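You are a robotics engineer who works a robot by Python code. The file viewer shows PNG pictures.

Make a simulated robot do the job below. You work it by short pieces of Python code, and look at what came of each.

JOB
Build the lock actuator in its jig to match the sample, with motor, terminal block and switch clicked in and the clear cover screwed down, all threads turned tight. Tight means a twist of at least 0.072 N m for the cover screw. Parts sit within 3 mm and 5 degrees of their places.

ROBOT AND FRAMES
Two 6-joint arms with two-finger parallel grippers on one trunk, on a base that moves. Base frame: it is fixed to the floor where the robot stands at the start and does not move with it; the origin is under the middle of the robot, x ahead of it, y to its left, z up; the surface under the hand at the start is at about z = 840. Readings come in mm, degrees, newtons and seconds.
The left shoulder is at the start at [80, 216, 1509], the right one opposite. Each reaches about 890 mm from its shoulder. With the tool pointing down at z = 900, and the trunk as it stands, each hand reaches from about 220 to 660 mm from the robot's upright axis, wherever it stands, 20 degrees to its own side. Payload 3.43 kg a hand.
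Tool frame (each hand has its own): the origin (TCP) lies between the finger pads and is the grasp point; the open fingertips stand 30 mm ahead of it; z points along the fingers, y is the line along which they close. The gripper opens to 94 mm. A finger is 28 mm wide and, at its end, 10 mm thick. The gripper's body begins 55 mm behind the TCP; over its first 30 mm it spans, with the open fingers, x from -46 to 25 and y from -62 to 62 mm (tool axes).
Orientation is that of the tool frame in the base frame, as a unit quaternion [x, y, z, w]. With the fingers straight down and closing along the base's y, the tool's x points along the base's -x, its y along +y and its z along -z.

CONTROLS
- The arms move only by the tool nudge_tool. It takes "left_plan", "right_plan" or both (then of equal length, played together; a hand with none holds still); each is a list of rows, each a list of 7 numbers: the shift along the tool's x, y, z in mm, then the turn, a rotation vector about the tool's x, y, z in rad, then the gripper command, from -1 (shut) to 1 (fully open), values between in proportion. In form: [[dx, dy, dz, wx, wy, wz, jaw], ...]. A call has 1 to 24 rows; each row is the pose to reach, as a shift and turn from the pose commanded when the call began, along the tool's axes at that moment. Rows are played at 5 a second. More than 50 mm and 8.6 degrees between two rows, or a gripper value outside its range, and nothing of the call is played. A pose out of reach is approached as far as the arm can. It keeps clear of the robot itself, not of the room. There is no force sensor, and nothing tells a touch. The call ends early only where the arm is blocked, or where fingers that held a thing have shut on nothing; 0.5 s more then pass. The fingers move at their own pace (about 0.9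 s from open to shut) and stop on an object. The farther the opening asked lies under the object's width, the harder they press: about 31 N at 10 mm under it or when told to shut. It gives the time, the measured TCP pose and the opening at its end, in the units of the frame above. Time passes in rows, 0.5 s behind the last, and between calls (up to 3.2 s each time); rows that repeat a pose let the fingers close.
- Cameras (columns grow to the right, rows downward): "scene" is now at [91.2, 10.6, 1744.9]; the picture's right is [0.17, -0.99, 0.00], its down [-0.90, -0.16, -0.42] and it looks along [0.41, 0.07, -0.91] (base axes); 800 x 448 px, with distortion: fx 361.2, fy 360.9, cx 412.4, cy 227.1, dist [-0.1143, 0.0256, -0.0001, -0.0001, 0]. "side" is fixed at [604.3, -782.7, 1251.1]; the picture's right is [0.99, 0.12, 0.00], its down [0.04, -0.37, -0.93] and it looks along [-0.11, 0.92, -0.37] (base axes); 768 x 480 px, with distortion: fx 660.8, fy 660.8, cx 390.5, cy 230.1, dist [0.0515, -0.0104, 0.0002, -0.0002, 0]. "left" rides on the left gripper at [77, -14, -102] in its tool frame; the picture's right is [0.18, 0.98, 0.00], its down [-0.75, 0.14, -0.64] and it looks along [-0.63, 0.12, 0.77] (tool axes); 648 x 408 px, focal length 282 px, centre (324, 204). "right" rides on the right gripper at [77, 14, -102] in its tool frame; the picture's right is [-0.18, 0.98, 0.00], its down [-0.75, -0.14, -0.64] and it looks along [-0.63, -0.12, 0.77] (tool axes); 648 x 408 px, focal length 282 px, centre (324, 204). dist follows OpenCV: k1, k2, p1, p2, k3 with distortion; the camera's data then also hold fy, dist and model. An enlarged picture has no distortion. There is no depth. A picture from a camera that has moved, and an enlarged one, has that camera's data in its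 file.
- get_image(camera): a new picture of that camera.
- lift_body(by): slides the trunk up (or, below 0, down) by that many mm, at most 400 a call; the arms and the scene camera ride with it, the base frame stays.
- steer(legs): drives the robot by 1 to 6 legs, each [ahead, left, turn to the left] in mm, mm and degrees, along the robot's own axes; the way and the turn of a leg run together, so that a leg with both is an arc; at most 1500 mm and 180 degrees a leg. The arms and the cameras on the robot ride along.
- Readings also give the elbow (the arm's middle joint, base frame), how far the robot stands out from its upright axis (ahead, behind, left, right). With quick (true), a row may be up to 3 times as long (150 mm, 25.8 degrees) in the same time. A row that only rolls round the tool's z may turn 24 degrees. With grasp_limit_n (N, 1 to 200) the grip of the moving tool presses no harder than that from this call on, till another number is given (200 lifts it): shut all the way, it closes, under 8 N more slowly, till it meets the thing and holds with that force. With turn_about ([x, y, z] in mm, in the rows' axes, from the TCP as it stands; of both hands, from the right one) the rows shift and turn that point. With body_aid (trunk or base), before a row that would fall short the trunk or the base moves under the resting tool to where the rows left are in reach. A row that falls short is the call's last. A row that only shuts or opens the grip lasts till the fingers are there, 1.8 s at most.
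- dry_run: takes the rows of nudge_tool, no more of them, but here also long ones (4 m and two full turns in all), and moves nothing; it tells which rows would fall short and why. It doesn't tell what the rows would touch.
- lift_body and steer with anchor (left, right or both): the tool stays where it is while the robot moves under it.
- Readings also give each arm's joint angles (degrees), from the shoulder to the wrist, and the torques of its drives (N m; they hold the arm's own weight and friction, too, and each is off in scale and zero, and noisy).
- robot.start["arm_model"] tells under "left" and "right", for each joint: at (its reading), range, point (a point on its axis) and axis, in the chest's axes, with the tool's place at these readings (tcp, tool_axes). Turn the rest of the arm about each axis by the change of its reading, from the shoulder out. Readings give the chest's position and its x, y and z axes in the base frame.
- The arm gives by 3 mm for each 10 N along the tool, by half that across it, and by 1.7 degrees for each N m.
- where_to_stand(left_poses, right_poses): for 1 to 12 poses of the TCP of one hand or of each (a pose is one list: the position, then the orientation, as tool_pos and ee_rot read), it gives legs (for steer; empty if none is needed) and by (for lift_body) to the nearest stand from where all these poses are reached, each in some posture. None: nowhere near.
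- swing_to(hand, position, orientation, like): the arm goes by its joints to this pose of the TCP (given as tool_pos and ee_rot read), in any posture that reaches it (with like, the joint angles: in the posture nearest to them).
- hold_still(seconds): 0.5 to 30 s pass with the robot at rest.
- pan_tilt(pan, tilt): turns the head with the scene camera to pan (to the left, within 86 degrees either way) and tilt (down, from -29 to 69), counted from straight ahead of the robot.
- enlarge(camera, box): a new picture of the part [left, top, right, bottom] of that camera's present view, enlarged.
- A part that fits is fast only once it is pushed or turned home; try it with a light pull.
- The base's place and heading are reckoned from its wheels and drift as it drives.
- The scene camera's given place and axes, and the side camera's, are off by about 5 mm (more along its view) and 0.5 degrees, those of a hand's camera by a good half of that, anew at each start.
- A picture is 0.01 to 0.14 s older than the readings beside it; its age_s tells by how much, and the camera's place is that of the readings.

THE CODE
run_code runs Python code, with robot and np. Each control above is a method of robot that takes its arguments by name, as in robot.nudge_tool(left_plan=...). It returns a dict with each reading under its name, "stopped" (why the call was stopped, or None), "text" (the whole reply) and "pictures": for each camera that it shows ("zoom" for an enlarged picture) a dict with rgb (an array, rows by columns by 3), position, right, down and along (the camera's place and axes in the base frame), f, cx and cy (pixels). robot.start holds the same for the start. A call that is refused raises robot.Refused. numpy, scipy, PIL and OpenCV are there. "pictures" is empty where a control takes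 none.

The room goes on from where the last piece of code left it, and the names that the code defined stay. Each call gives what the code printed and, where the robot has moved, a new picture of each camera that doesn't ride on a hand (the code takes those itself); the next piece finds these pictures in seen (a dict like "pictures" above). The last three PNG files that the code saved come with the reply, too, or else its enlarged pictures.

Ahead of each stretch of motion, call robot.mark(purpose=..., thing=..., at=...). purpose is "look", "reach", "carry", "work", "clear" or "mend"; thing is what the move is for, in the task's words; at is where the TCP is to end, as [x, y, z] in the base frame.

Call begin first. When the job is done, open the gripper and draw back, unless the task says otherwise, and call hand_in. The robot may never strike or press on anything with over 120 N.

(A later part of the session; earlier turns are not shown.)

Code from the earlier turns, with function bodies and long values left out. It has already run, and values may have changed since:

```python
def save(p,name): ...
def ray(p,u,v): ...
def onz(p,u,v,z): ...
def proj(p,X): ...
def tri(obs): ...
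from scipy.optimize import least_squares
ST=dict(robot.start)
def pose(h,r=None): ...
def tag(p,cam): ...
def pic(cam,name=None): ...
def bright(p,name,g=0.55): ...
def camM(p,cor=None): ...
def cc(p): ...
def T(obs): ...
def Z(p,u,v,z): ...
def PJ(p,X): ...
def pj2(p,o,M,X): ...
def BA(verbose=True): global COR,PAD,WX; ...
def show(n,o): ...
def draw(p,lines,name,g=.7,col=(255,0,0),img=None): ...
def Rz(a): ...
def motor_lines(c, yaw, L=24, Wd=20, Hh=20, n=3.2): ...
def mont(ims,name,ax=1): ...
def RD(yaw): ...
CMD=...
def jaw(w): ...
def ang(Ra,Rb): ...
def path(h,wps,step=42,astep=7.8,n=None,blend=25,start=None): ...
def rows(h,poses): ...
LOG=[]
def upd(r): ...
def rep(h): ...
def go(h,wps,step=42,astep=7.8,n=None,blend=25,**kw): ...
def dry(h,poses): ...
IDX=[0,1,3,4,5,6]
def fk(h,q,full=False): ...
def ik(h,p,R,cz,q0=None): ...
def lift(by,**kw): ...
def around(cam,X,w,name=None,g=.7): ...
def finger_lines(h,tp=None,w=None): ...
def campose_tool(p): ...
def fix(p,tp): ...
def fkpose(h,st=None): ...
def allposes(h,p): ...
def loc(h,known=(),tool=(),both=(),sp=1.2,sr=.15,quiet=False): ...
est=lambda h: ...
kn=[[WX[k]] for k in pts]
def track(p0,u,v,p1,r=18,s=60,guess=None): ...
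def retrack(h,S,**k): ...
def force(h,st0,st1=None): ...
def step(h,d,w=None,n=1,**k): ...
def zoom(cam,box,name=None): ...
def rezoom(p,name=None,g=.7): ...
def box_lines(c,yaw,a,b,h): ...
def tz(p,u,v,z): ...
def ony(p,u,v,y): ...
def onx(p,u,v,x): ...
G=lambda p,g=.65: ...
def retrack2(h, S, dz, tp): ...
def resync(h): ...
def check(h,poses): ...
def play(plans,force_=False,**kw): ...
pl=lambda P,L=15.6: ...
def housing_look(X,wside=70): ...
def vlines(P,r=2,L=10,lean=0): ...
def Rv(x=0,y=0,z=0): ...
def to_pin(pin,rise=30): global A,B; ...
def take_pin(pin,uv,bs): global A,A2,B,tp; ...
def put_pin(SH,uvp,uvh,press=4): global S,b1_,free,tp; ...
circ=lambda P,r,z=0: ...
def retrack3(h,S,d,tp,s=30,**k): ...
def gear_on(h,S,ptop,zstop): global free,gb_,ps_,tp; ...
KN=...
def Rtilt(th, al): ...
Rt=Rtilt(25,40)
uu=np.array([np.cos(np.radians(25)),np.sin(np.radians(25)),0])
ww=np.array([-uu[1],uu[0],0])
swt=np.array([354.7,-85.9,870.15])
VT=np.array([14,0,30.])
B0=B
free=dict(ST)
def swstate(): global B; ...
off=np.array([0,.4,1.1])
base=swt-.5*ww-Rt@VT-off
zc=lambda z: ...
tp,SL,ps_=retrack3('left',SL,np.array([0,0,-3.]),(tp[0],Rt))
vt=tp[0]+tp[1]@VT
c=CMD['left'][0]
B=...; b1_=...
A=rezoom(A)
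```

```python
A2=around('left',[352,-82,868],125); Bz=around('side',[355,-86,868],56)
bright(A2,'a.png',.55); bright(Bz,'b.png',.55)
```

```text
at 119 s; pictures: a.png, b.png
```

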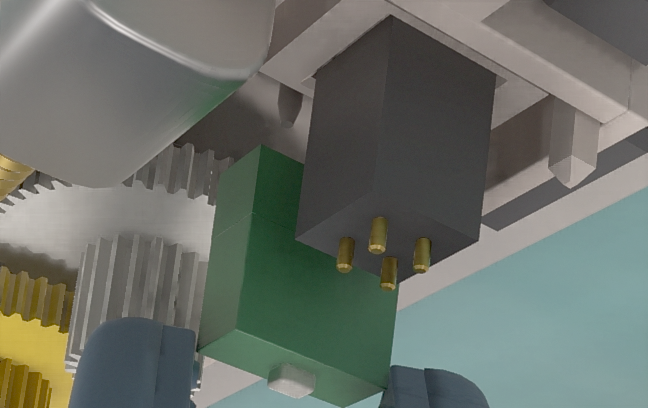

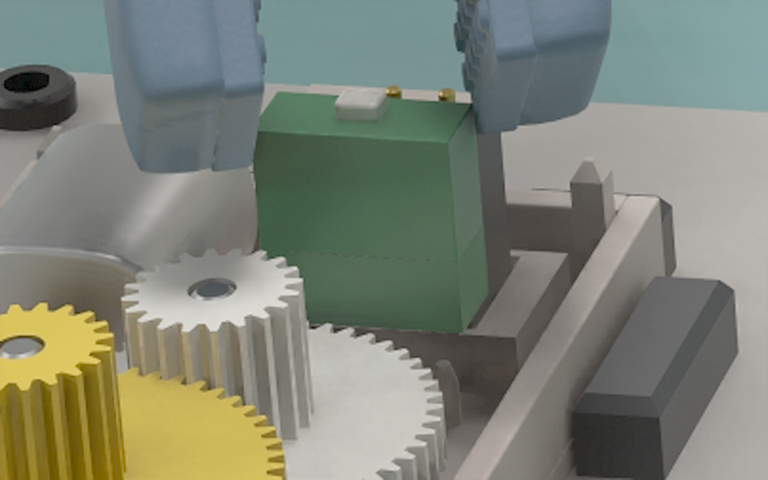

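```python
bo=[((A2,378,250),(Bz,393,88)),((A2,421,271),(Bz,446,91)),((A2,571,186),(Bz,589,160)),((A2,237,329),(Bz,278,93)),((A2,388,389),(Bz,473,104)),((A2,197,351),(Bz,253,131))]
kp=[(A2,378,250,Z(Bz,393,88,874.8)),(A2,421,271,Z(Bz,446,91,874.8)),(A2,571,186,Z(Bz,589,160,864.75))]; print([k[3] for k in kp])
tp=loc('left',kp,both=bo[3:]); Af=fix(A2,tp)
ob=[(Af,237,329,(-1,1,1)),(Af,388,389,(1,1,1)),(Af,197,351,(-1,-1,1)),(Af,345,407,(1,-1,1)),(Af,262,145,(-1,1,0)),(Af,221,174,(-1,-1,0)),(Bz,278,93,(-1,1,1)),(Bz,473,104,(1,1,1)),(Bz,253,131,(-1,-1,1)),(Bz,449,141,(1,-1,1)),(Bz,463,334,(1,-1,0)),(Bz,487,296,(1,1,0))]
def f(x): return np.concatenate([PJ(p,x[:3]+Rv(*x[3:6])@(np.array(s)*x[6:9]))-[u,v] for p,u,v,s in ob])
s=least_squares(f,[355,-86,862,0,0,0,9,3.8,18.5]); print(s.x,s.fun.round(1)); swp=s.x
print('pegs',Z(Af,287,125,855.85),Z(Bz,444,363,855.85))
```

```text
[array([351.24, -69.97, 874.8 ]), array([356.18, -69.93, 874.8 ]), array([366.68, -62.69, 864.75])]
loc [350.9  -79.15 909.41] vs cmd [-0.55 -0.01 -0.47] vs read [-0.4   0.65 -1.29] rot [-0.23  0.26  0.14] res mm [-0.06  0.12 -0.02 -0.01  0.02 -0.18 -0.02 -0.01  0.02 -0.01  0.01  0.01 -0.01  0.01  0.07  0.02 -0.07  0.02] [[345.17 -82.66 880.32]
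 [363.04 -82.6  880.35]
 [345.24 -90.02 880.26]]
[354.16 -86.49 861.23  -0.51  -0.06   0.34   8.93   3.65  19.09] [-0.2 -0.2  0.2 -0.4  0.6  1.   0.3  1.  -0.7 -1.   1.   0.3  0.4  0.6 -0.   0.7 -0.8 -0.7 -0.7  0.6 -0.1 -0.3  0.2 -0.5]
pegs [349.49 -85.95 855.85] [359.69 -85.98 855.85]
at 119 s; pictures: none, as the robot has not moved
```

```python
c=CMD['left'][0]+[.25,.25,0]; free=dict(ST)
play({'left':[[c+[0,0,z],Rt,0] for z in (-3,-5.5,-7.2,-8.8)]}); swstate(); f=force('left',free); print(f); b1_=B
a=np.array(track(B0,384,258,B,r=22,s=45))-[384,258]
if a[1]>-27 and f[2]>-5:
    play({'left':[[c+[0,0,z]-k*ww,Rt,0] for z,k in ((-10.8,0),(-12.8,0),(-15,.3),(-17,.6),(-17,.6))]}); swstate(); print(force('left',free))
mont([G(b1_),G(B)],'a.png')
```

```text
left t 119.9 pos [351.  -78.5 902. ] err [-0.69  0.4   0.92] rot err [-0.31  0.23 -0.07] w 18.2 tq [0.48, 4.38, 0.42, 8.38, 0.48, 0.57, -0.06]
switch px [  1.49 -19.05] block px [-0.93  1.83] yellow px [-1.43  2.68]
[-0.35  1.46  0.51]
left t 121.0 pos [351.8 -79.7 897.7] err [-0.15 -0.26  4.82] rot err [-0.25 -0.01  0.19] w 18.2 tq [-0.24, 2.61, -0.35, 3.61, -0.04, -0.19, -0.09]
switch px [ 1.87 11.59] block px [0.86 1.79] yellow px [0.79 2.42]
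[  2.49  -3.31 -12.65]
at 121 s; pictures: scene, side, a.png
```

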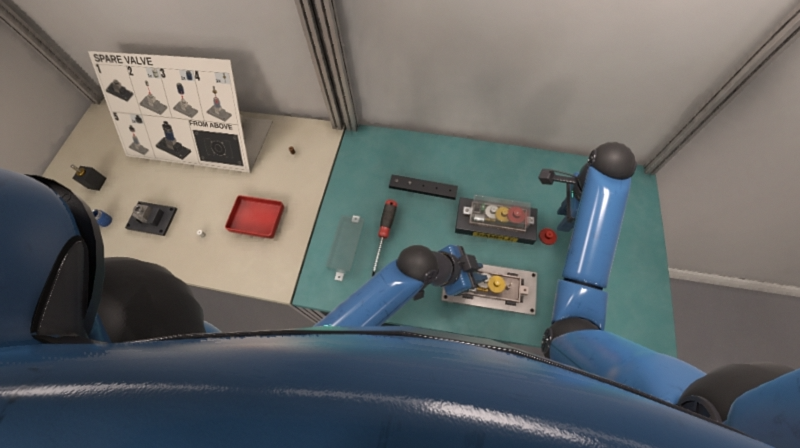

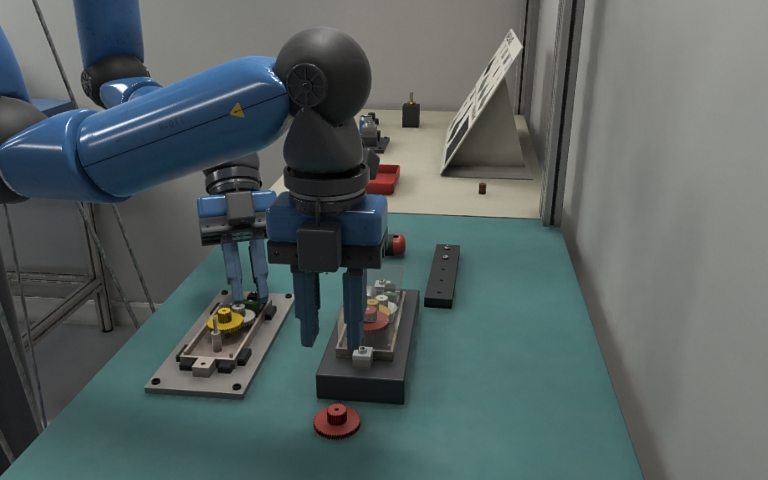

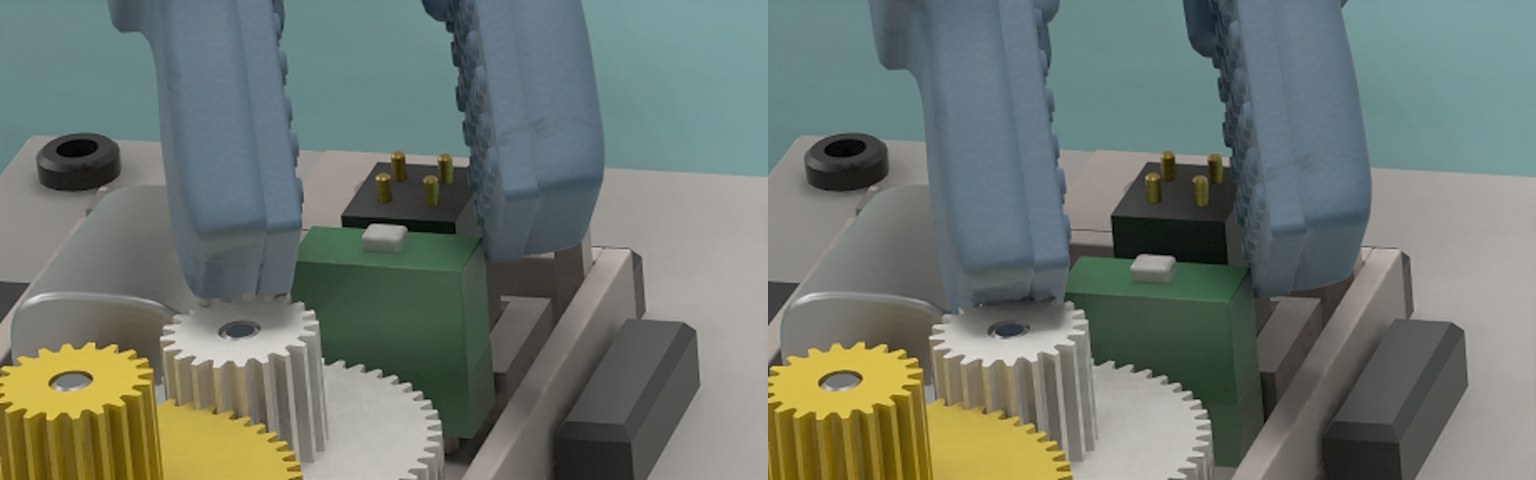

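```python
b1_=B
play({'left':[[c+[0,0,z],Rt,0] for z in (-14,-12,-10.8)]}); swstate(); print('finger px',np.array(track(b1_,570,215,B,s=40))-[570,215],force('left',free))
mont([G(b1_),G(B)],'a.png')
```

```text
left t 121.9 pos [352.1 -79.8 899. ] err [ 0.41 -0.9  -0.08] rot err [ 0.01 -0.01  0.29] w 18.2 tq [-0.77, 4.6, -0.18, 8.41, 0.66, 0.37, -0.01]
switch px [-4.23 -3.33] block px [-1.48  1.82] yellow px [-0.8   3.04]
finger px [ -4.1  -13.79] [-1.77  0.44  0.48]
at 122 s; pictures: scene, side, a.png
```

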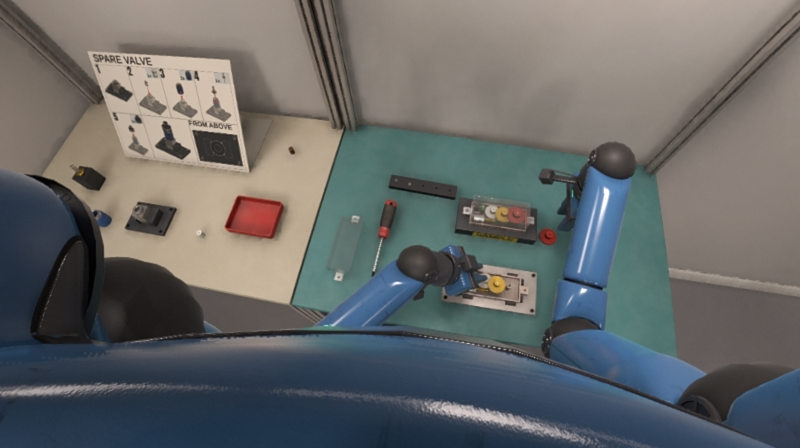

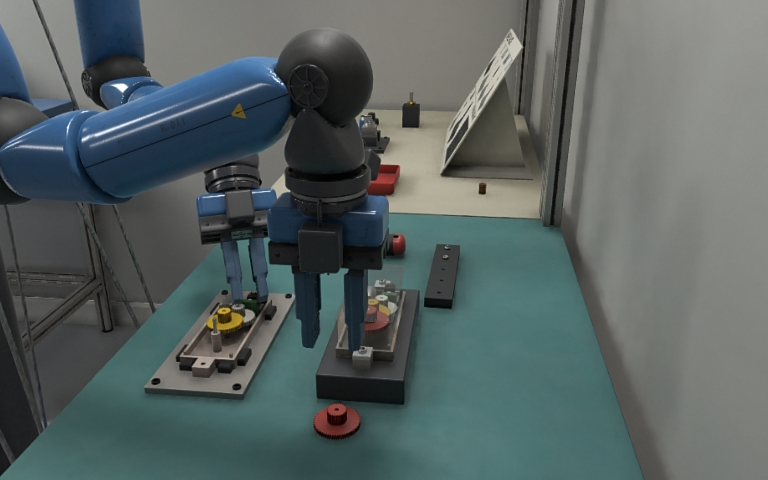

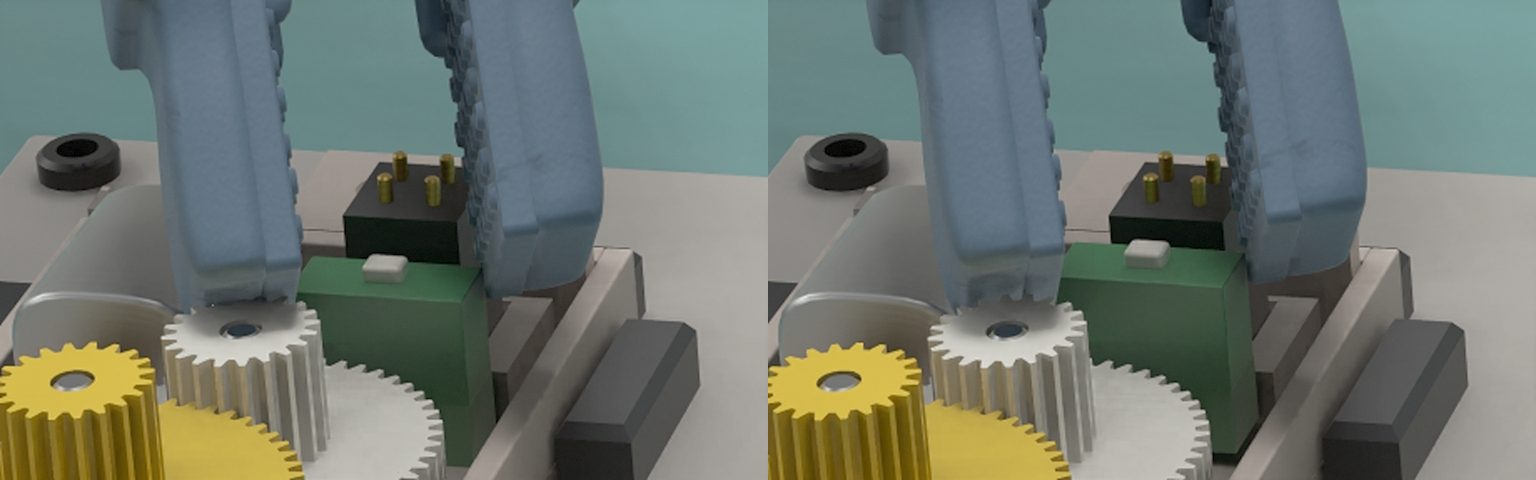

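```python
play({'left':[[c+[0,0,-10.8],Rt,0],[c+[0,0,-9.5],Rt,0]]},grasp_limit_n=200); swstate(); b1_=B
assert ST['left_width']>16
play({'left':[[c+[0,0,z],Rt,0] for z in (-6,-2,1)]})
A3=rezoom(A2); B3=rezoom(Bz)
def swfit(A3,B3,dz):
    kp2=[(A3,*track(A2,u,v,A3,r=12,s=18),Z(B3,*track(Bz,ub,vb,B3,r=9,s=8),z)) for (u,v,ub,vb,z) in ((571,186,589,160,864.75),)]
    hsft=kp2[0][3]-kp[2][3]
    kp2+=[(A3,*track(A2,k[1],k[2],A3,r=22,s=18),k[3]+hsft) for k in kp[:2]]
    tp=loc('left',kp2,both=[((A3,*track(A2,290,385,A3,r=20,s=15)),(B3,*track(Bz,361,98,B3,r=25,s=30)))],quiet=True); Af=fix(A3,tp)
    o2=[((Af,*track(A2,u,v,A3,r=10,s=8),s) if p['cam']=='left' else (B3,*track(Bz,u,v,B3,r=14,s=12,guess=(u,v-10*dz)),s)) for p,u,v,s in ob if v<400]
    f=lambda x:np.concatenate([PJ(p,x[:3]+Rv(*x[3:6])@(np.array(s)*swp[6:9]))-[u,v] for p,u,v,s in o2])
    s=least_squares(f,swp[:6],loss='soft_l1'); print('switch',s.x,'pegs',np.array([354.6,-85.97,0])+hsft,s.fun.round(1)); return s.x
sx=swfit(A3,B3,1); mont([G(A3),G(B3)],'a.png')
```

```text
left t 122.5 pos [351.6 -79.4 901.4] err [-0.09 -0.5   1.02] rot err [ 0.13 -0.21  0.38] w 17.8 tq [-1.2, 4.08, -0.25, 8.33, 0.84, 0.36, 0.11]
switch px [ -6.03 -15.23] block px [-1.46  1.87] yellow px [-0.76  3.04]
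left t 123.4 pos [351.  -79.5 912.6] err [-0.69 -0.6   1.72] rot err [-0.07 -0.    0.11] w 17.8 tq [0.02, 5.29, 0.26, 8.69, 0.56, 0.53, -0.04]
weak match 0.6 (221, 174)
weak match 0.59 (463, 334)
weak match 0.76 (487, 296)
switch [354.08 -86.54 863.19  -1.69   0.08  -1.47] pegs [354.6  -86.01   0.  ] [  1.9  -0.3  -0.3  -0.4   1.2   1.6  -1.1   0.2   1.7  -0.1  -1.7   0.5   0.8   2.1  -7.8  -4.   -3.5  -0.1   7.    3.2  -0.2 -19.2]
at 123 s; pictures: scene, side, a.png
```

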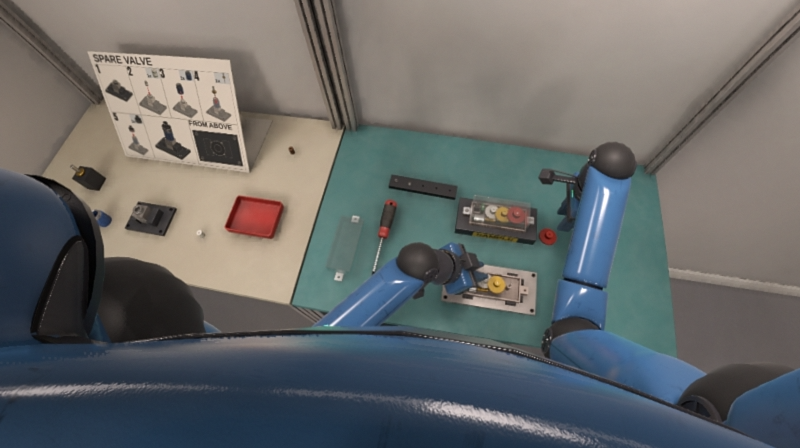

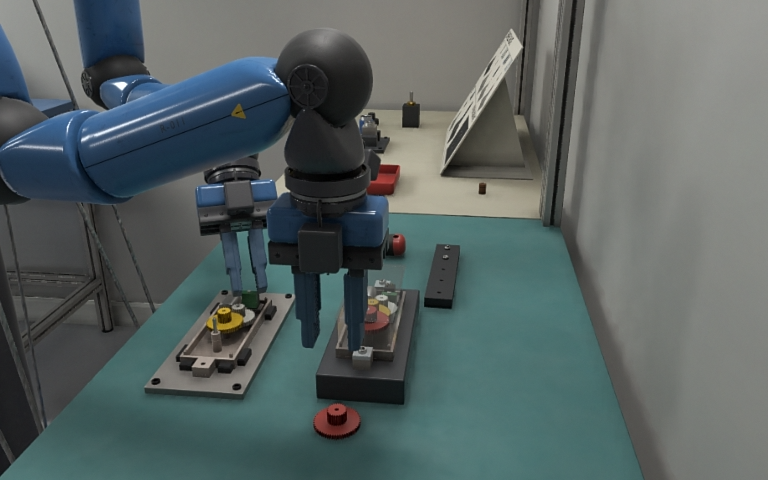

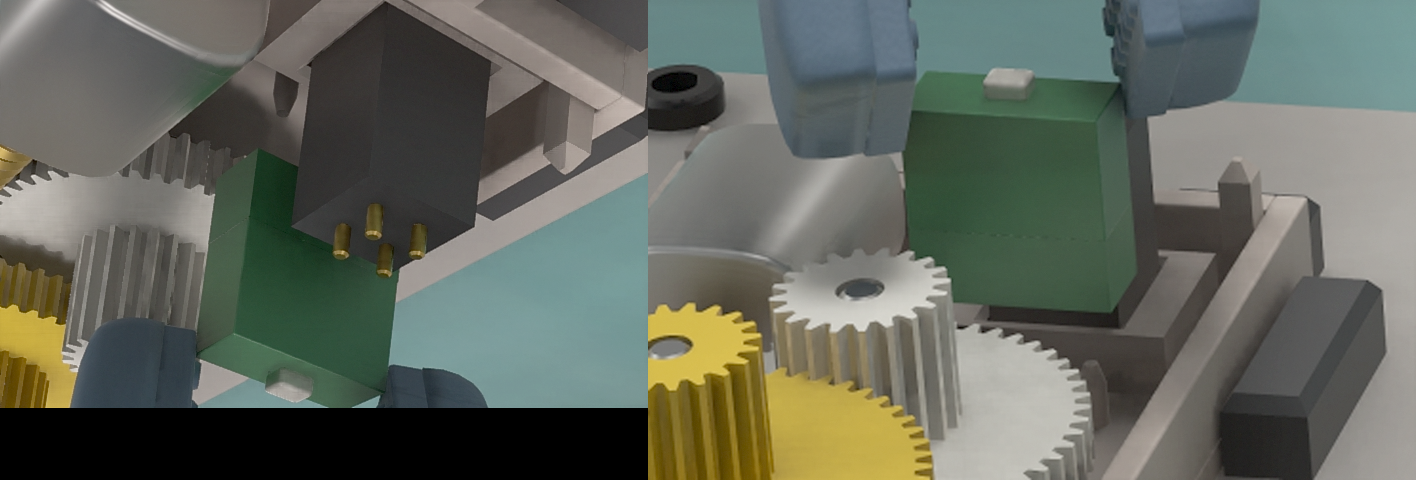

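```python
kp2=[(A3,374,236,kp[0][3]),(A3,417,256.5,kp[1][3]),(A3,565,170,kp[2][3])]
tp=loc('left',kp2,both=[((A3,235,334),(B3,277,71)),((A3,384,392),(B3,472,82))]); Af=fix(A3,tp)
ob3=[(Af,235,334,(-1,1,1)),(Af,384,392,(1,1,1)),(Af,197,356,(-1,-1,1)),(Af,259,148,(-1,1,0)),(Af,218,178,(-1,-1,0)),(B3,277,71,(-1,1,1)),(B3,472,82,(1,1,1)),(B3,449,120,(1,-1,1)),(B3,464,313,(1,-1,0)),(B3,488,274,(1,1,0))]
f=lambda x:np.concatenate([PJ(p,x[:3]+Rv(*x[3:6])@(np.array(s)*swp[6:9]))-[u,v] for p,u,v,s in ob3])
s=least_squares(f,swp[:6]); sx=s.x; print(sx,s.fun.round(1),'pegs',Z(Af,284,113,855.85),Z(B3,443,364,855.85))
home=np.array([354.6,-86,850.0]); t_home=tp[0]+home-sx[:3]; vt=t_home+tp[1]@VT; print('V at home',vt,(vt-swt)@ww)
ring=np.array(circ(np.array([348.6,-111,875.9]),6.8)); loc_=(ring-t_home)@tp[1]; print('pinion rim beyond fingertip plane by',loc_[:,2].min()-30)
```

```text
loc [350.56 -78.17 911.29] vs cmd [-1.13  0.72  0.41] vs read [-0.44  1.33 -1.31] rot [-0.06  0.01  0.12] res mm [-0.01  0.06 -0.   -0.04  0.04 -0.05 -0.06 -0.02  0.06 -0.02  0.05  0.02 -0.05  0.02] [[345.16 -82.32 882.35]
 [362.96 -82.28 882.36]]
[354.17 -86.01 863.2   -0.11  -0.03   0.34] [-0.5 -0.6  1.5 -0.2 -1.3  0.  -0.4  0.7  1.6  0.4  1.1  0.9  0.7  0.9 -0.9  0.2 -0.9 -1.1 -0.6 -0.6] pegs [349.47 -85.87 855.85] [359.66 -86.18 855.85]
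V at home [354.62 -85.95 866.12] -0.009497626977807457
pinion rim beyond fingertip plane by 1.0986708749893346
at 123 s; pictures: none, as the robot has not moved
```

```python
c=CMD['left'][0]+[.3,0,0]; free=dict(ST)
play({'left':[[c+[0,0,z],Rt,0] for z in (-3.5,-6.5,-8.8,-11,-13.5,-17,-21,-25,-25)]}); swstate(); print(force('left',free)); b1_=B
bright(B,'a.png')
```

```text
left t 125.3 pos [352.  -79.3 897.6] err [ 0.01 -0.4  11.72] rot err [-0.95 -0.43  0.19] w 17.8 tq [0.33, -2.44, -0.08, -2.33, -1.08, -1.45, -0.13]
switch px [ 1.36 12.26] block px [-0.13  2.09] yellow px [0.1  3.11]
[  5.42  -4.46 -27.95]
at 125 s; pictures: scene, side, a.png
```

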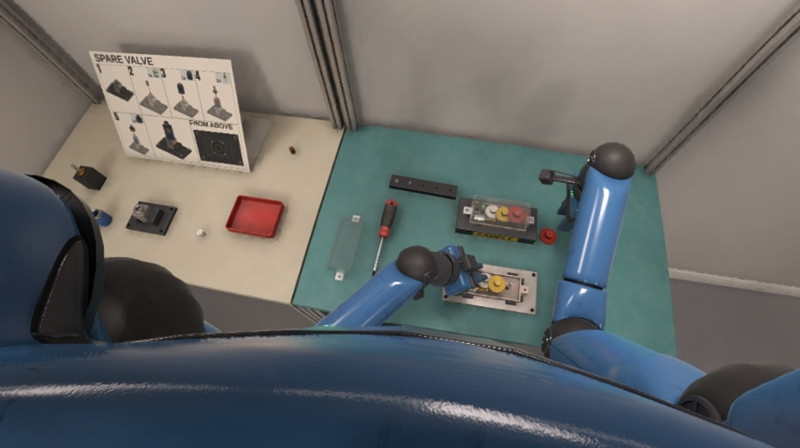

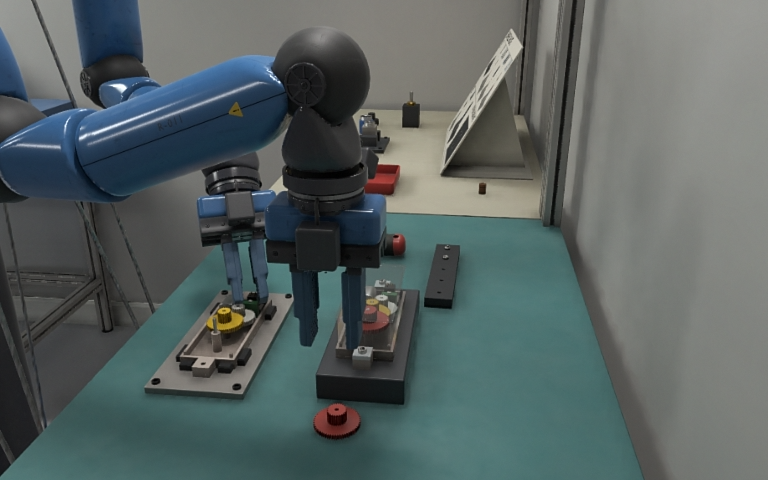

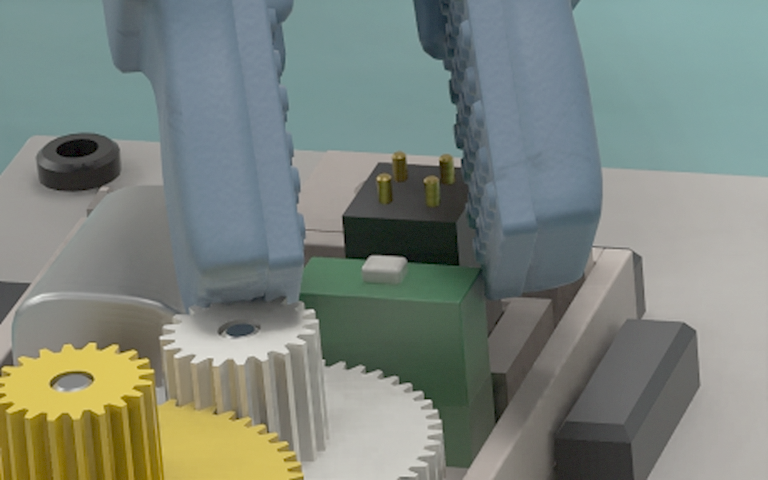

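```python
play({'left':[[c+[0,0,-29],Rt,0]]}); swstate(); print(force('left',free)); b1_=B
play({'left':[[c+[0,0,z],Rt,0] for z in (-23,-17,-13.5,-11.8)]}); swstate(); print('finger px',np.array(track(b1_,570,215,B,s=40))-[570,215],force('left',free))
mont([G(b1_),G(B)],'a.png')
```

```text
left t 125.8 pos [352.  -79.2 897.1] err [ 0.01 -0.3  15.22] rot err [-1.27 -0.53  0.11] w 17.8 tq [0.05, -3.91, -0.11, -5.87, -1.54, -1.99, -0.16]
switch px [ 1.39 12.65] block px [0.3  2.43] yellow px [0.4 3.4]
[  7.84  -7.83 -37.61]
left t 126.9 pos [353.  -78.6 900.1] err [1.01 0.3  1.02] rot err [0.1  0.06 0.18] w 17.8 tq [0.68, 4.77, -0.27, 8.19, 0.46, 0.56, -0.06]
switch px [ 3.24 -9.49] block px [2.12 0.1 ] yellow px [2.66 1.17]
finger px [  2.01 -15.02] [ 0.83  0.11 -1.16]
at 127 s; pictures: scene, side, a.png
```

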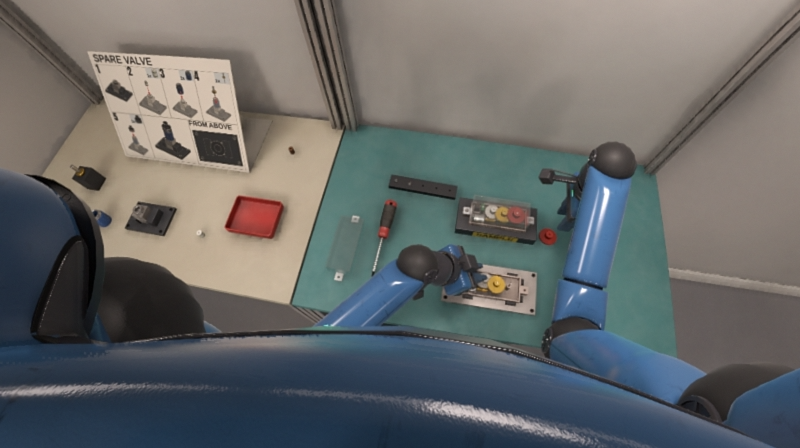

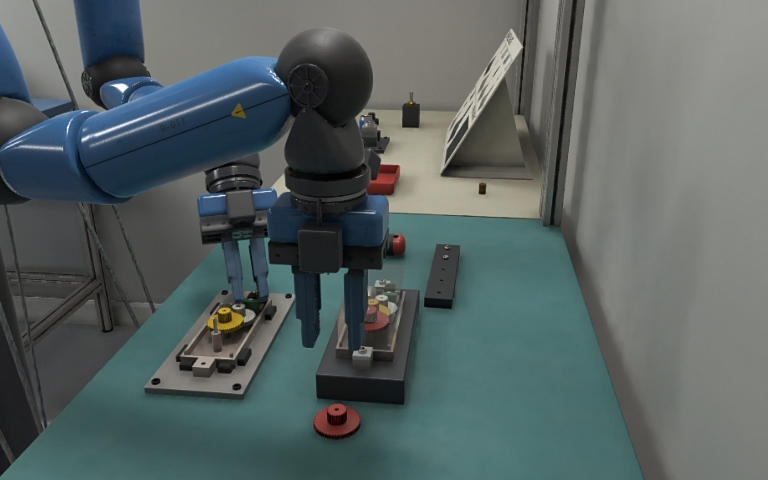

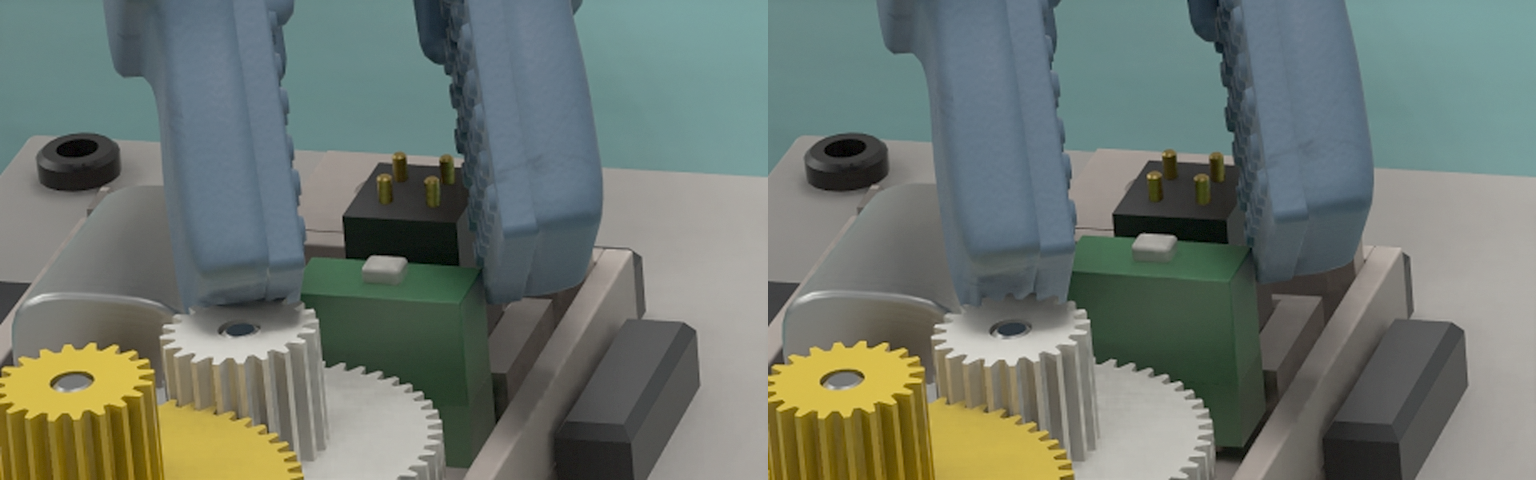

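```python
def swq():
    global B
    B=rezoom(B0); a=np.array(track(B0,384,258,B,r=22,s=40))-[384,258]; b=np.array(track(B0,72,378,B,s=30))-[72,378]; p=np.array(track(B0,384,183,B,r=12,s=25))-[384,183]
    f=force('left',free); print('cmd z %.2f'%CMD['left'][0][2],'switch above home %.2f'%((9.5-(a[1]-p[1]))/8.8),'dx %.2f'%((a[0]-p[0]-1.3)/10),'housing px',p,b,'F',f); return (9.5-(a[1]-p[1]))/8.8
swq()
for i in range(9):
    step('left',[0,0,-.8],quiet=True)
    if swq()<.08: break
bright(B,'a.png')
```

```text
cmd z 899.08 switch above home 2.17 dx -0.04 housing px [2.34 0.07] [2.66 1.17] F [ 0.83  0.11 -1.16]
cmd z 898.28 switch above home 2.25 dx -0.06 housing px [2.34 0.06] [2.66 1.17] F [ 0.18  1.37 -0.26]
cmd z 897.48 switch above home 1.10 dx 0.05 housing px [2.35 0.14] [2.68 1.21] F [-0.01  1.78 -0.06]
cmd z 896.68 switch above home 1.03 dx 0.10 housing px [2.41 0.21] [2.71 1.24] F [ 1.03 -0.   -2.81]
cmd z 895.88 switch above home 0.88 dx 0.15 housing px [2.46 0.29] [2.75 1.26] F [ 2.23 -1.93 -8.05]
cmd z 895.08 switch above home 0.79 dx 0.01 housing px [2.48 0.27] [2.74 1.27] F [ 0.41 -1.31 -6.56]
cmd z 894.28 switch above home 0.37 dx -0.00 housing px [2.58 0.2 ] [2.77 1.37] F [ 2.23 -1.9  -8.22]
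cmd z 893.48 switch above home 0.22 dx 0.03 housing px [2.54 0.16] [2.78 1.4 ] F [ 2.45 -1.35 -8.95]
cmd z 892.68 switch above home 0.13 dx 0.06 housing px [2.47 0.49] [2.93 1.47] F [  3.29  -2.22 -11.77]
cmd z 891.88 switch above home 0.02 dx 0.06 housing px [2.65 0.38] [2.53 1.52] F [ 1.73  0.22 -9.32]
at 130 s; pictures: scene, side, a.png
```

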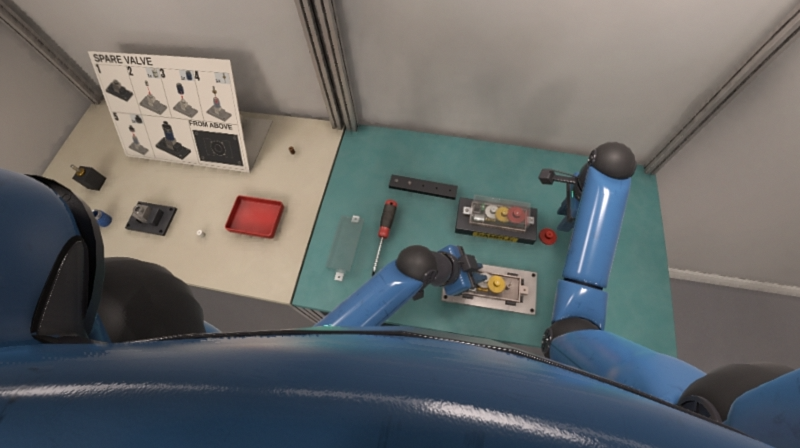

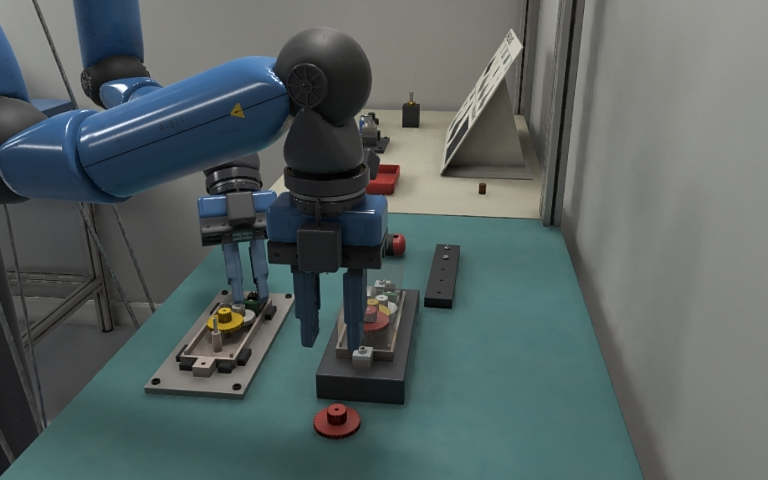

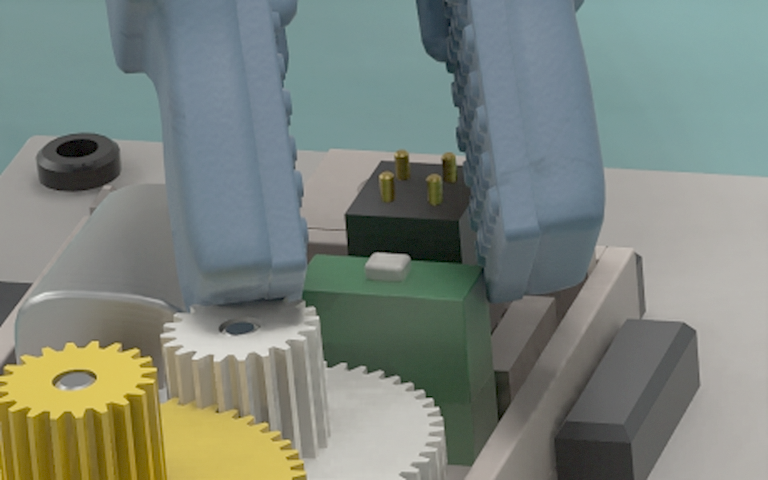

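```python
ims=[]
for dz in (-1.5,3,1.6,.9,.6,.6,.6,.6):
    step('left',[0,0,dz],quiet=True); h_=swq(); ims.append(B)
    if h_>.7: break
mont([G(ims[0]),G(ims[-1])],'a.png')
```

```text
cmd z 890.38 switch above home 0.03 dx 0.03 housing px [2.98 0.63] [2.74 1.62] F [  4.19  -3.72 -17.5 ]
cmd z 893.38 switch above home 0.00 dx 0.05 housing px [3.01 0.62] [2.76 1.63] F [ 2.07 -0.29 -8.64]
cmd z 894.98 switch above home 0.49 dx 0.09 housing px [3.   0.59] [2.82 1.6 ] F [ 0.68  1.45 -2.93]
cmd z 895.88 switch above home 0.62 dx 0.06 housing px [3.13 0.55] [2.84 1.61] F [ 2.4  -1.96 -7.66]
cmd z 896.48 switch above home 0.81 dx 0.06 housing px [3.07 0.55] [2.81 1.6 ] F [-0.31  1.08 -1.74]
at 132 s; pictures: scene, side, a.png
```

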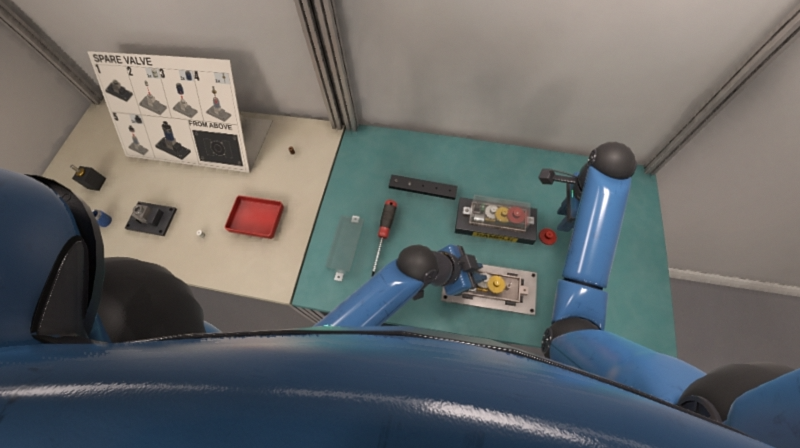

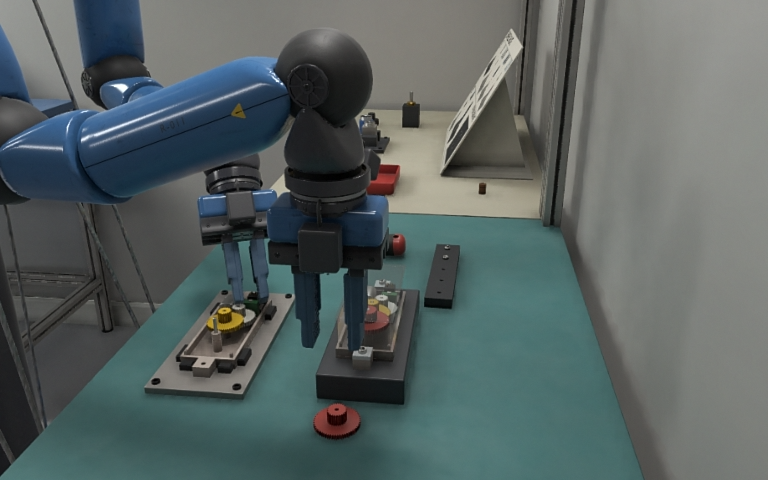

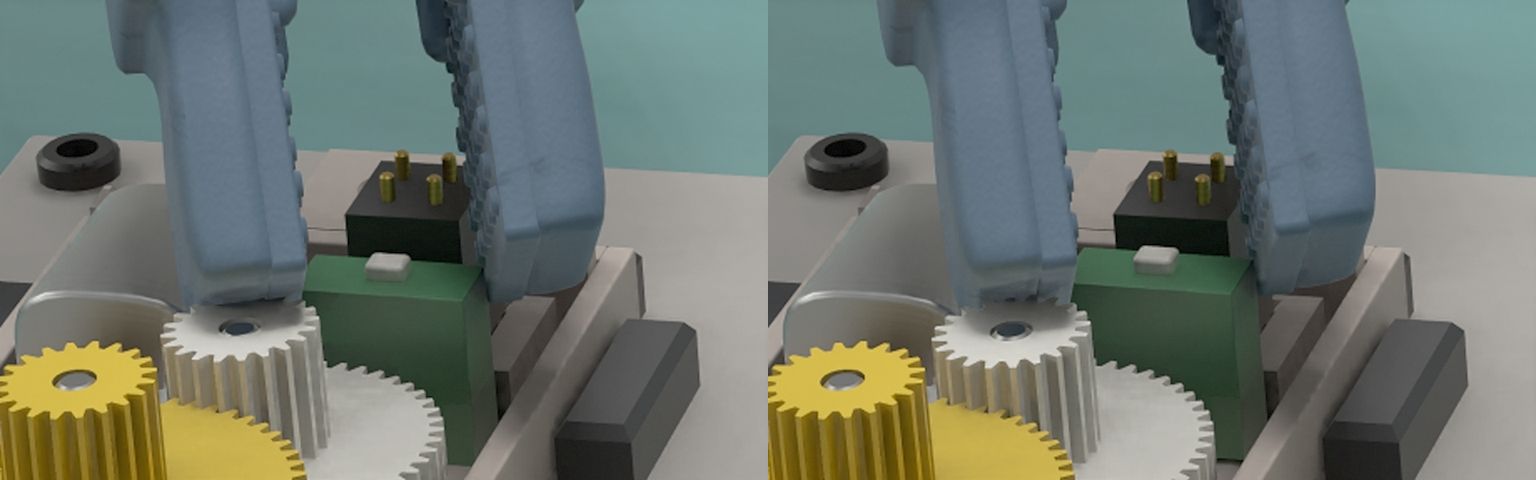

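```python
def forceT(h,st0,Pt,st1=None):
    st1=st1 or ST; X,R,ax,pt=fk(h,st1[h+'_joint angles'],True); X=X+R@Pt
    J=np.array([np.cross(ax[i],X-pt[i]) for i in IDX])/1000
    dt=(np.array(st1[h+'_joint torques'])-np.array(st0[h+'_joint torques']))[IDX]; w=np.array([1/.25,1/.5,1/.3,1/.06,1/.06,1/.04])
    return np.linalg.lstsq(J*w[:,None],dt*w,rcond=None)[0]
fr=[l[1] for l in LOG if l[1]['t'] in (112.3,118.9,123.4,115.6)]; freeL={'left_joint torques':np.mean([f['left_joint torques'] for f in fr],0)}
for l in LOG:
    if l[1]['t'] in (113.1,113.8,121.0,125.3,125.8): F=forceT('left',freeL,VT,l[1]); print(l[1]['t'],'u,w,z',np.array([F@uu,F@ww,F[2]]))
Rt2=Rtilt(25,46); c=CMD['left'][0]; v=c+Rt@VT; print('cmd V',v)
Aq=around('left',[353,-80,872],108); Bq=rezoom(B0)
v2=swt-.35*ww+[0.2,-.3,0]; v2[2]=866.9-1.1
play({'left':[[c,Rt,24],[v2+[0,0,.6]-Rt2@VT,Rt2,24],[v2-Rt2@VT,Rt2,24]]}); free=dict(ST); swq()
Aq=around('left',[353,-80,872],108); bright(Aq,'a.png',.6); bright(B,'b.png',.6)
```

```text
113.1 u,w,z [ 0.82 -2.57 -7.57]
113.8 u,w,z [ -0.84  -7.82 -20.68]
121.0 u,w,z [  0.8   -4.7  -13.24]
125.3 u,w,z [  2.53  -6.36 -27.43]
125.8 u,w,z [  3.18 -10.14 -37.03]
cmd V [355.61 -86.65 864.5 ]
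left t 133.8 pos [348.7 -73.8 896.6] err [-1.34  1.97 -0.11] rot err [ 0.06 -0.12 -0.01] w 23.9 tq [-0.03, 3.98, -0.06, 8.47, 0.62, 0.61, -0.07]
cmd z 896.71 switch above home -0.04 dx -0.03 housing px [3.94 0.72] [2.79 2.57] F [0. 0. 0.]
at 134 s; pictures: scene, side, a.png, b.png
```

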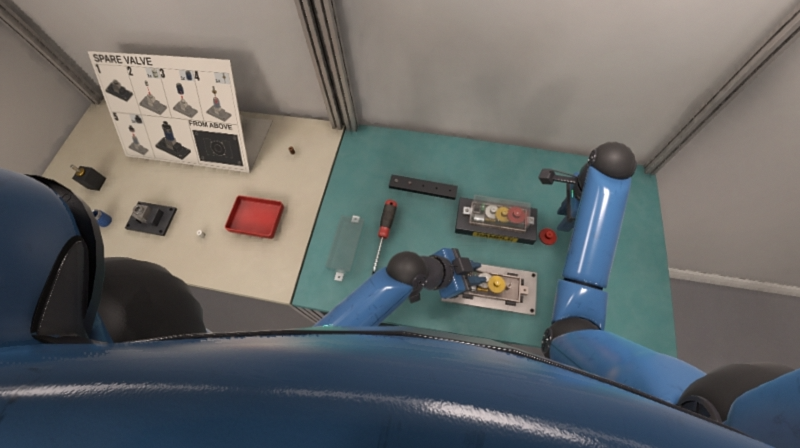

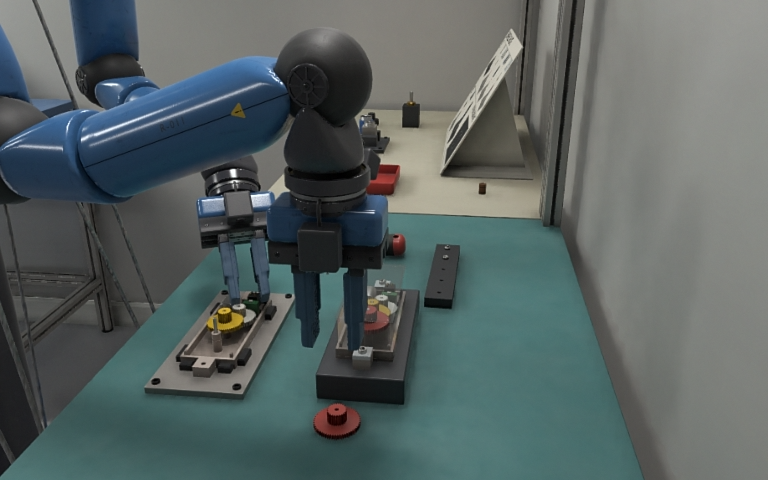

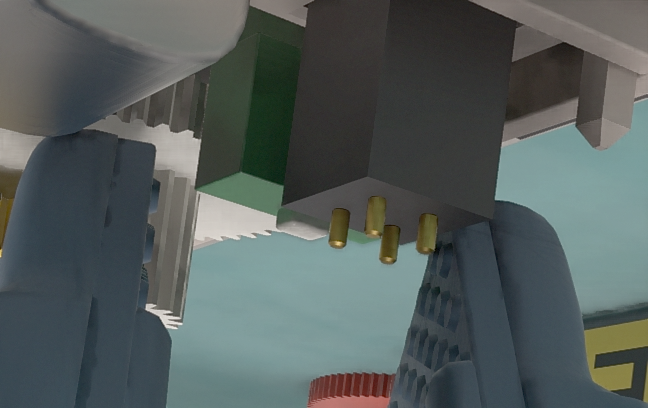

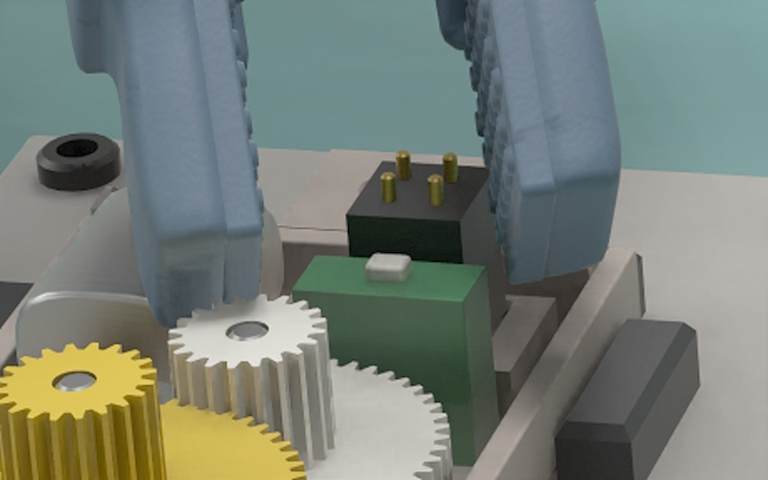

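```python
def hshift():
    q=Z(B,*track(B0,384.5,175.5,B,r=12,s=25),874.8)-Z(B0,384.5,175.5,874.8); return q
h_=hshift(); print(h_)
SQ=dict(known=[(Aq,376,232,KN['bp3']+h_),(Aq,425,250,KN['bp2']+h_),(Aq,337,244,KN['bp1']+h_),(Aq,600,147,WX['postFL']+[-.4,.2,0]+h_)],tool=[(B,511,283,[13.84,12.9,30]),(B,521,199,[-13.84,12.9,30])])
tp=loc('left',**SQ); vt=tp[0]+tp[1]@VT; sc=np.array([354.7,-85.75,0])+h_; print('V',vt,(vt-sc)@uu,(vt-sc)@ww)
print('switch corner',T([(fix(Aq,tp),197,189),(B,293,291)]),T([(fix(Aq,tp),242,172),(B,314,257)]))
draw(B,finger_lines('left',tp),'a.png');
```

```text
[ 0.44 -0.09  0.  ]
loc [348.94 -74.47 896.55] vs cmd [-1.1   1.31 -0.16] vs read [ 0.24 -0.67 -0.05] rot [ 0.15 -0.09 -0.09] res mm [-0.12  0.18  0.14  0.11  0.07  0.04  0.23 -0.11  0.04  0.07  0.34 -0.58] []
V [353.98 -85.14 865.62] -0.7563734033508519 1.1231922683056905
switch corner (array([346.16, -89.52, 868.73]), [0.07, 0.07]) (array([346.04, -82.1 , 868.78]), [0.21, 0.21])
at 134 s; pictures: a.png
```

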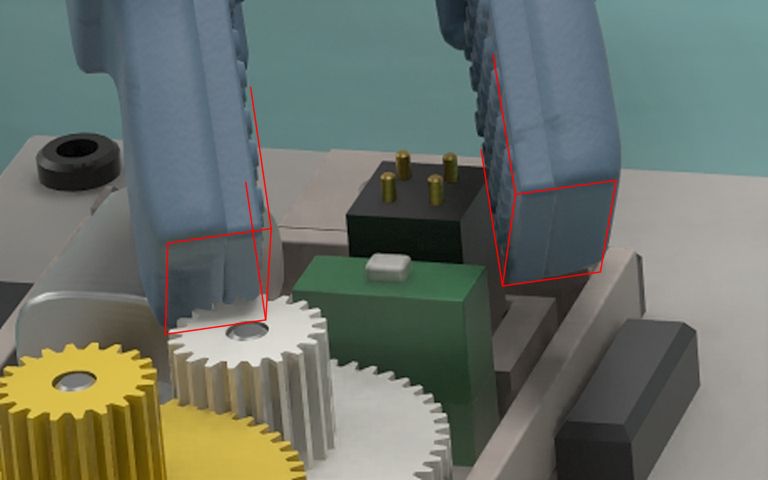

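```python
c=CMD['left'][0]+.6*uu-.9*ww+[0,0,1.1]
play({'left':[[c,Rt2,24],[c,Rt2,0]]},grasp_limit_n=20); swq()
SQ['tool']=[]
tp,SQ,ps_=retrack3('left',SQ,.6*uu-.9*ww+[0,0,1.1],tp); vt=tp[0]+tp[1]@VT; print('V',vt,(vt-sc)@uu,(vt-sc)@ww); b1_=B
assert ST['left_width']>16
for dz in (.7,.7,.7):
    step('left',[0,0,dz],quiet=True); hh=swq()
    if hh>.5: break
mont([G(b1_),G(B)],'a.png')
```

```text
left t 134.8 pos [351.2 -75.8 899.3] err [0.24 0.54 1.49] rot err [ 0.14 -0.11  0.17] w 18.3 tq [-0.13, 3.65, 0.01, 7.42, 0.51, 0.35, -0.05]
cmd z 897.81 switch above home 0.70 dx 0.08 housing px [3.83 1.18] [2.31 3.02] F [ 0.32 -0.95 -2.72]
weak match 0.77 (337, 244)
loc [350.43 -75.82 897.76] vs cmd [-0.54  0.51 -0.05] vs read [-0.77 -0.02 -1.54] rot [ 0.17 -0.14  0.16] res mm [-0.15  0.67  2.29 -0.72 -1.65 -0.72  0.13  0.42] []
V [355.54 -86.46 866.83] 0.10367032165569075 -0.7361397322125995
cmd z 898.51 switch above home 0.90 dx -0.00 housing px [3.88 1.18] [2.29 3.  ] F [ 0.02  1.45 -1.16]
at 135 s; pictures: scene, side, a.png
```

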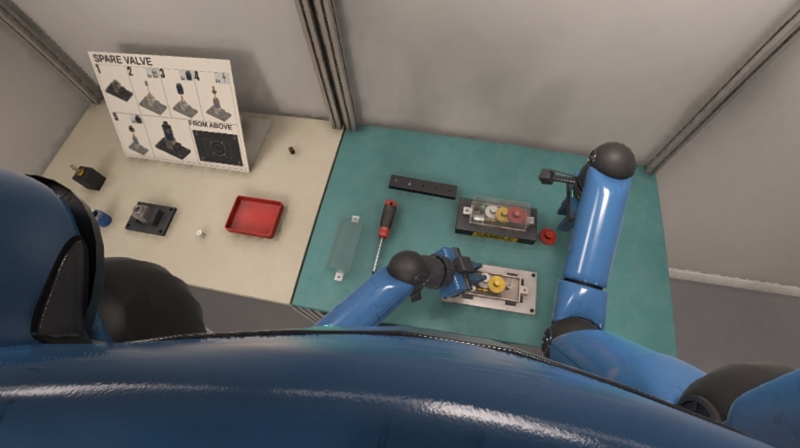

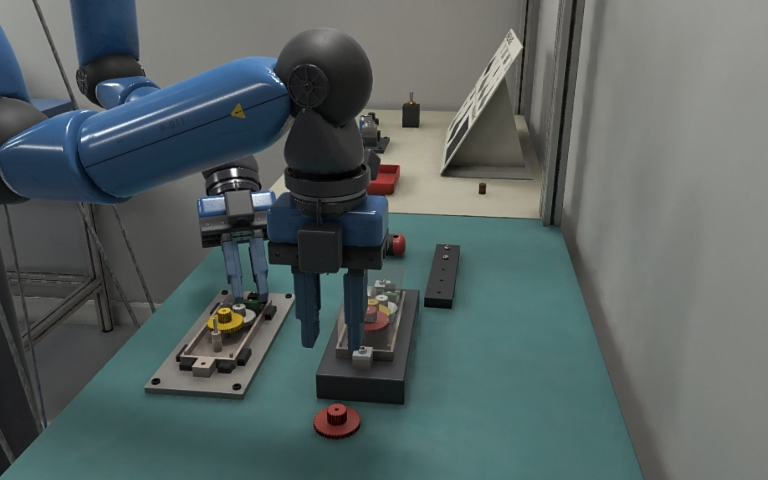

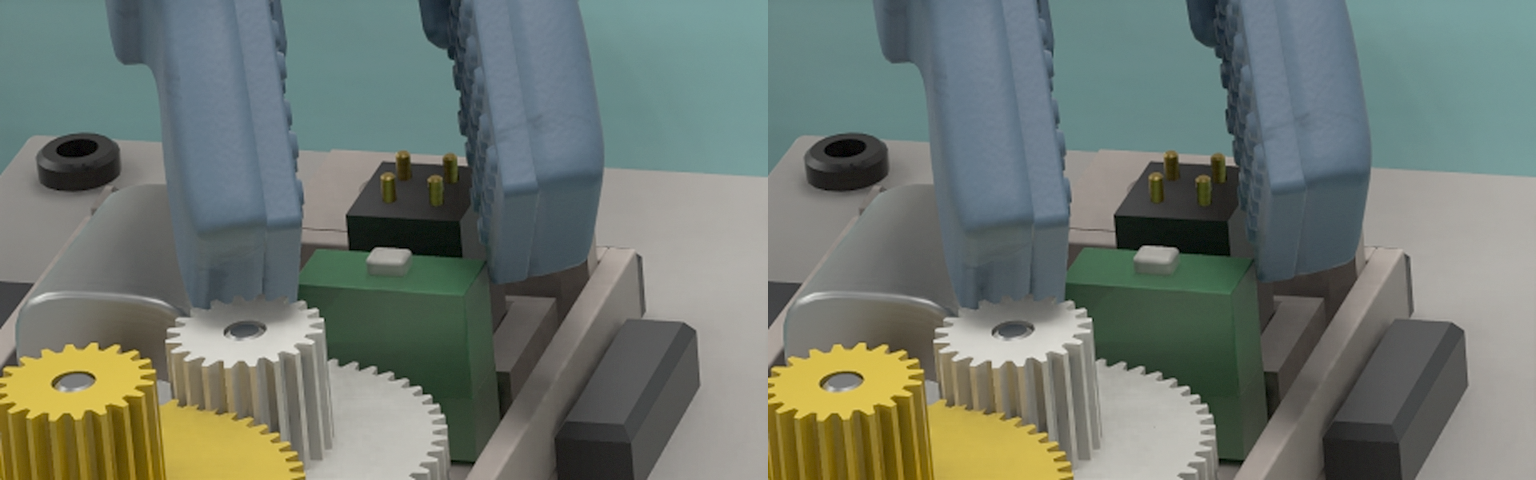

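```python
c=CMD['left'][0]
play({'left':[[c+[0,0,z],Rt2,0] for z in (3,8,15,21)]}); free=dict(ST)
A3=around('left',[352,-82,876],130); B3=around('side',[355,-86,874],70)
bright(A3,'a.png',.55); bright(B3,'b.png',.55)
```

```text
left t 136.1 pos [350.2 -75.8 919.7] err [-0.76  0.54  0.19] rot err [0.37 0.05 0.22] w 18.3 tq [-0.15, 4.8, -0.15, 8.18, 0.57, 0.63, -0.04]
at 136 s; pictures: scene, side, a.png, b.png
```

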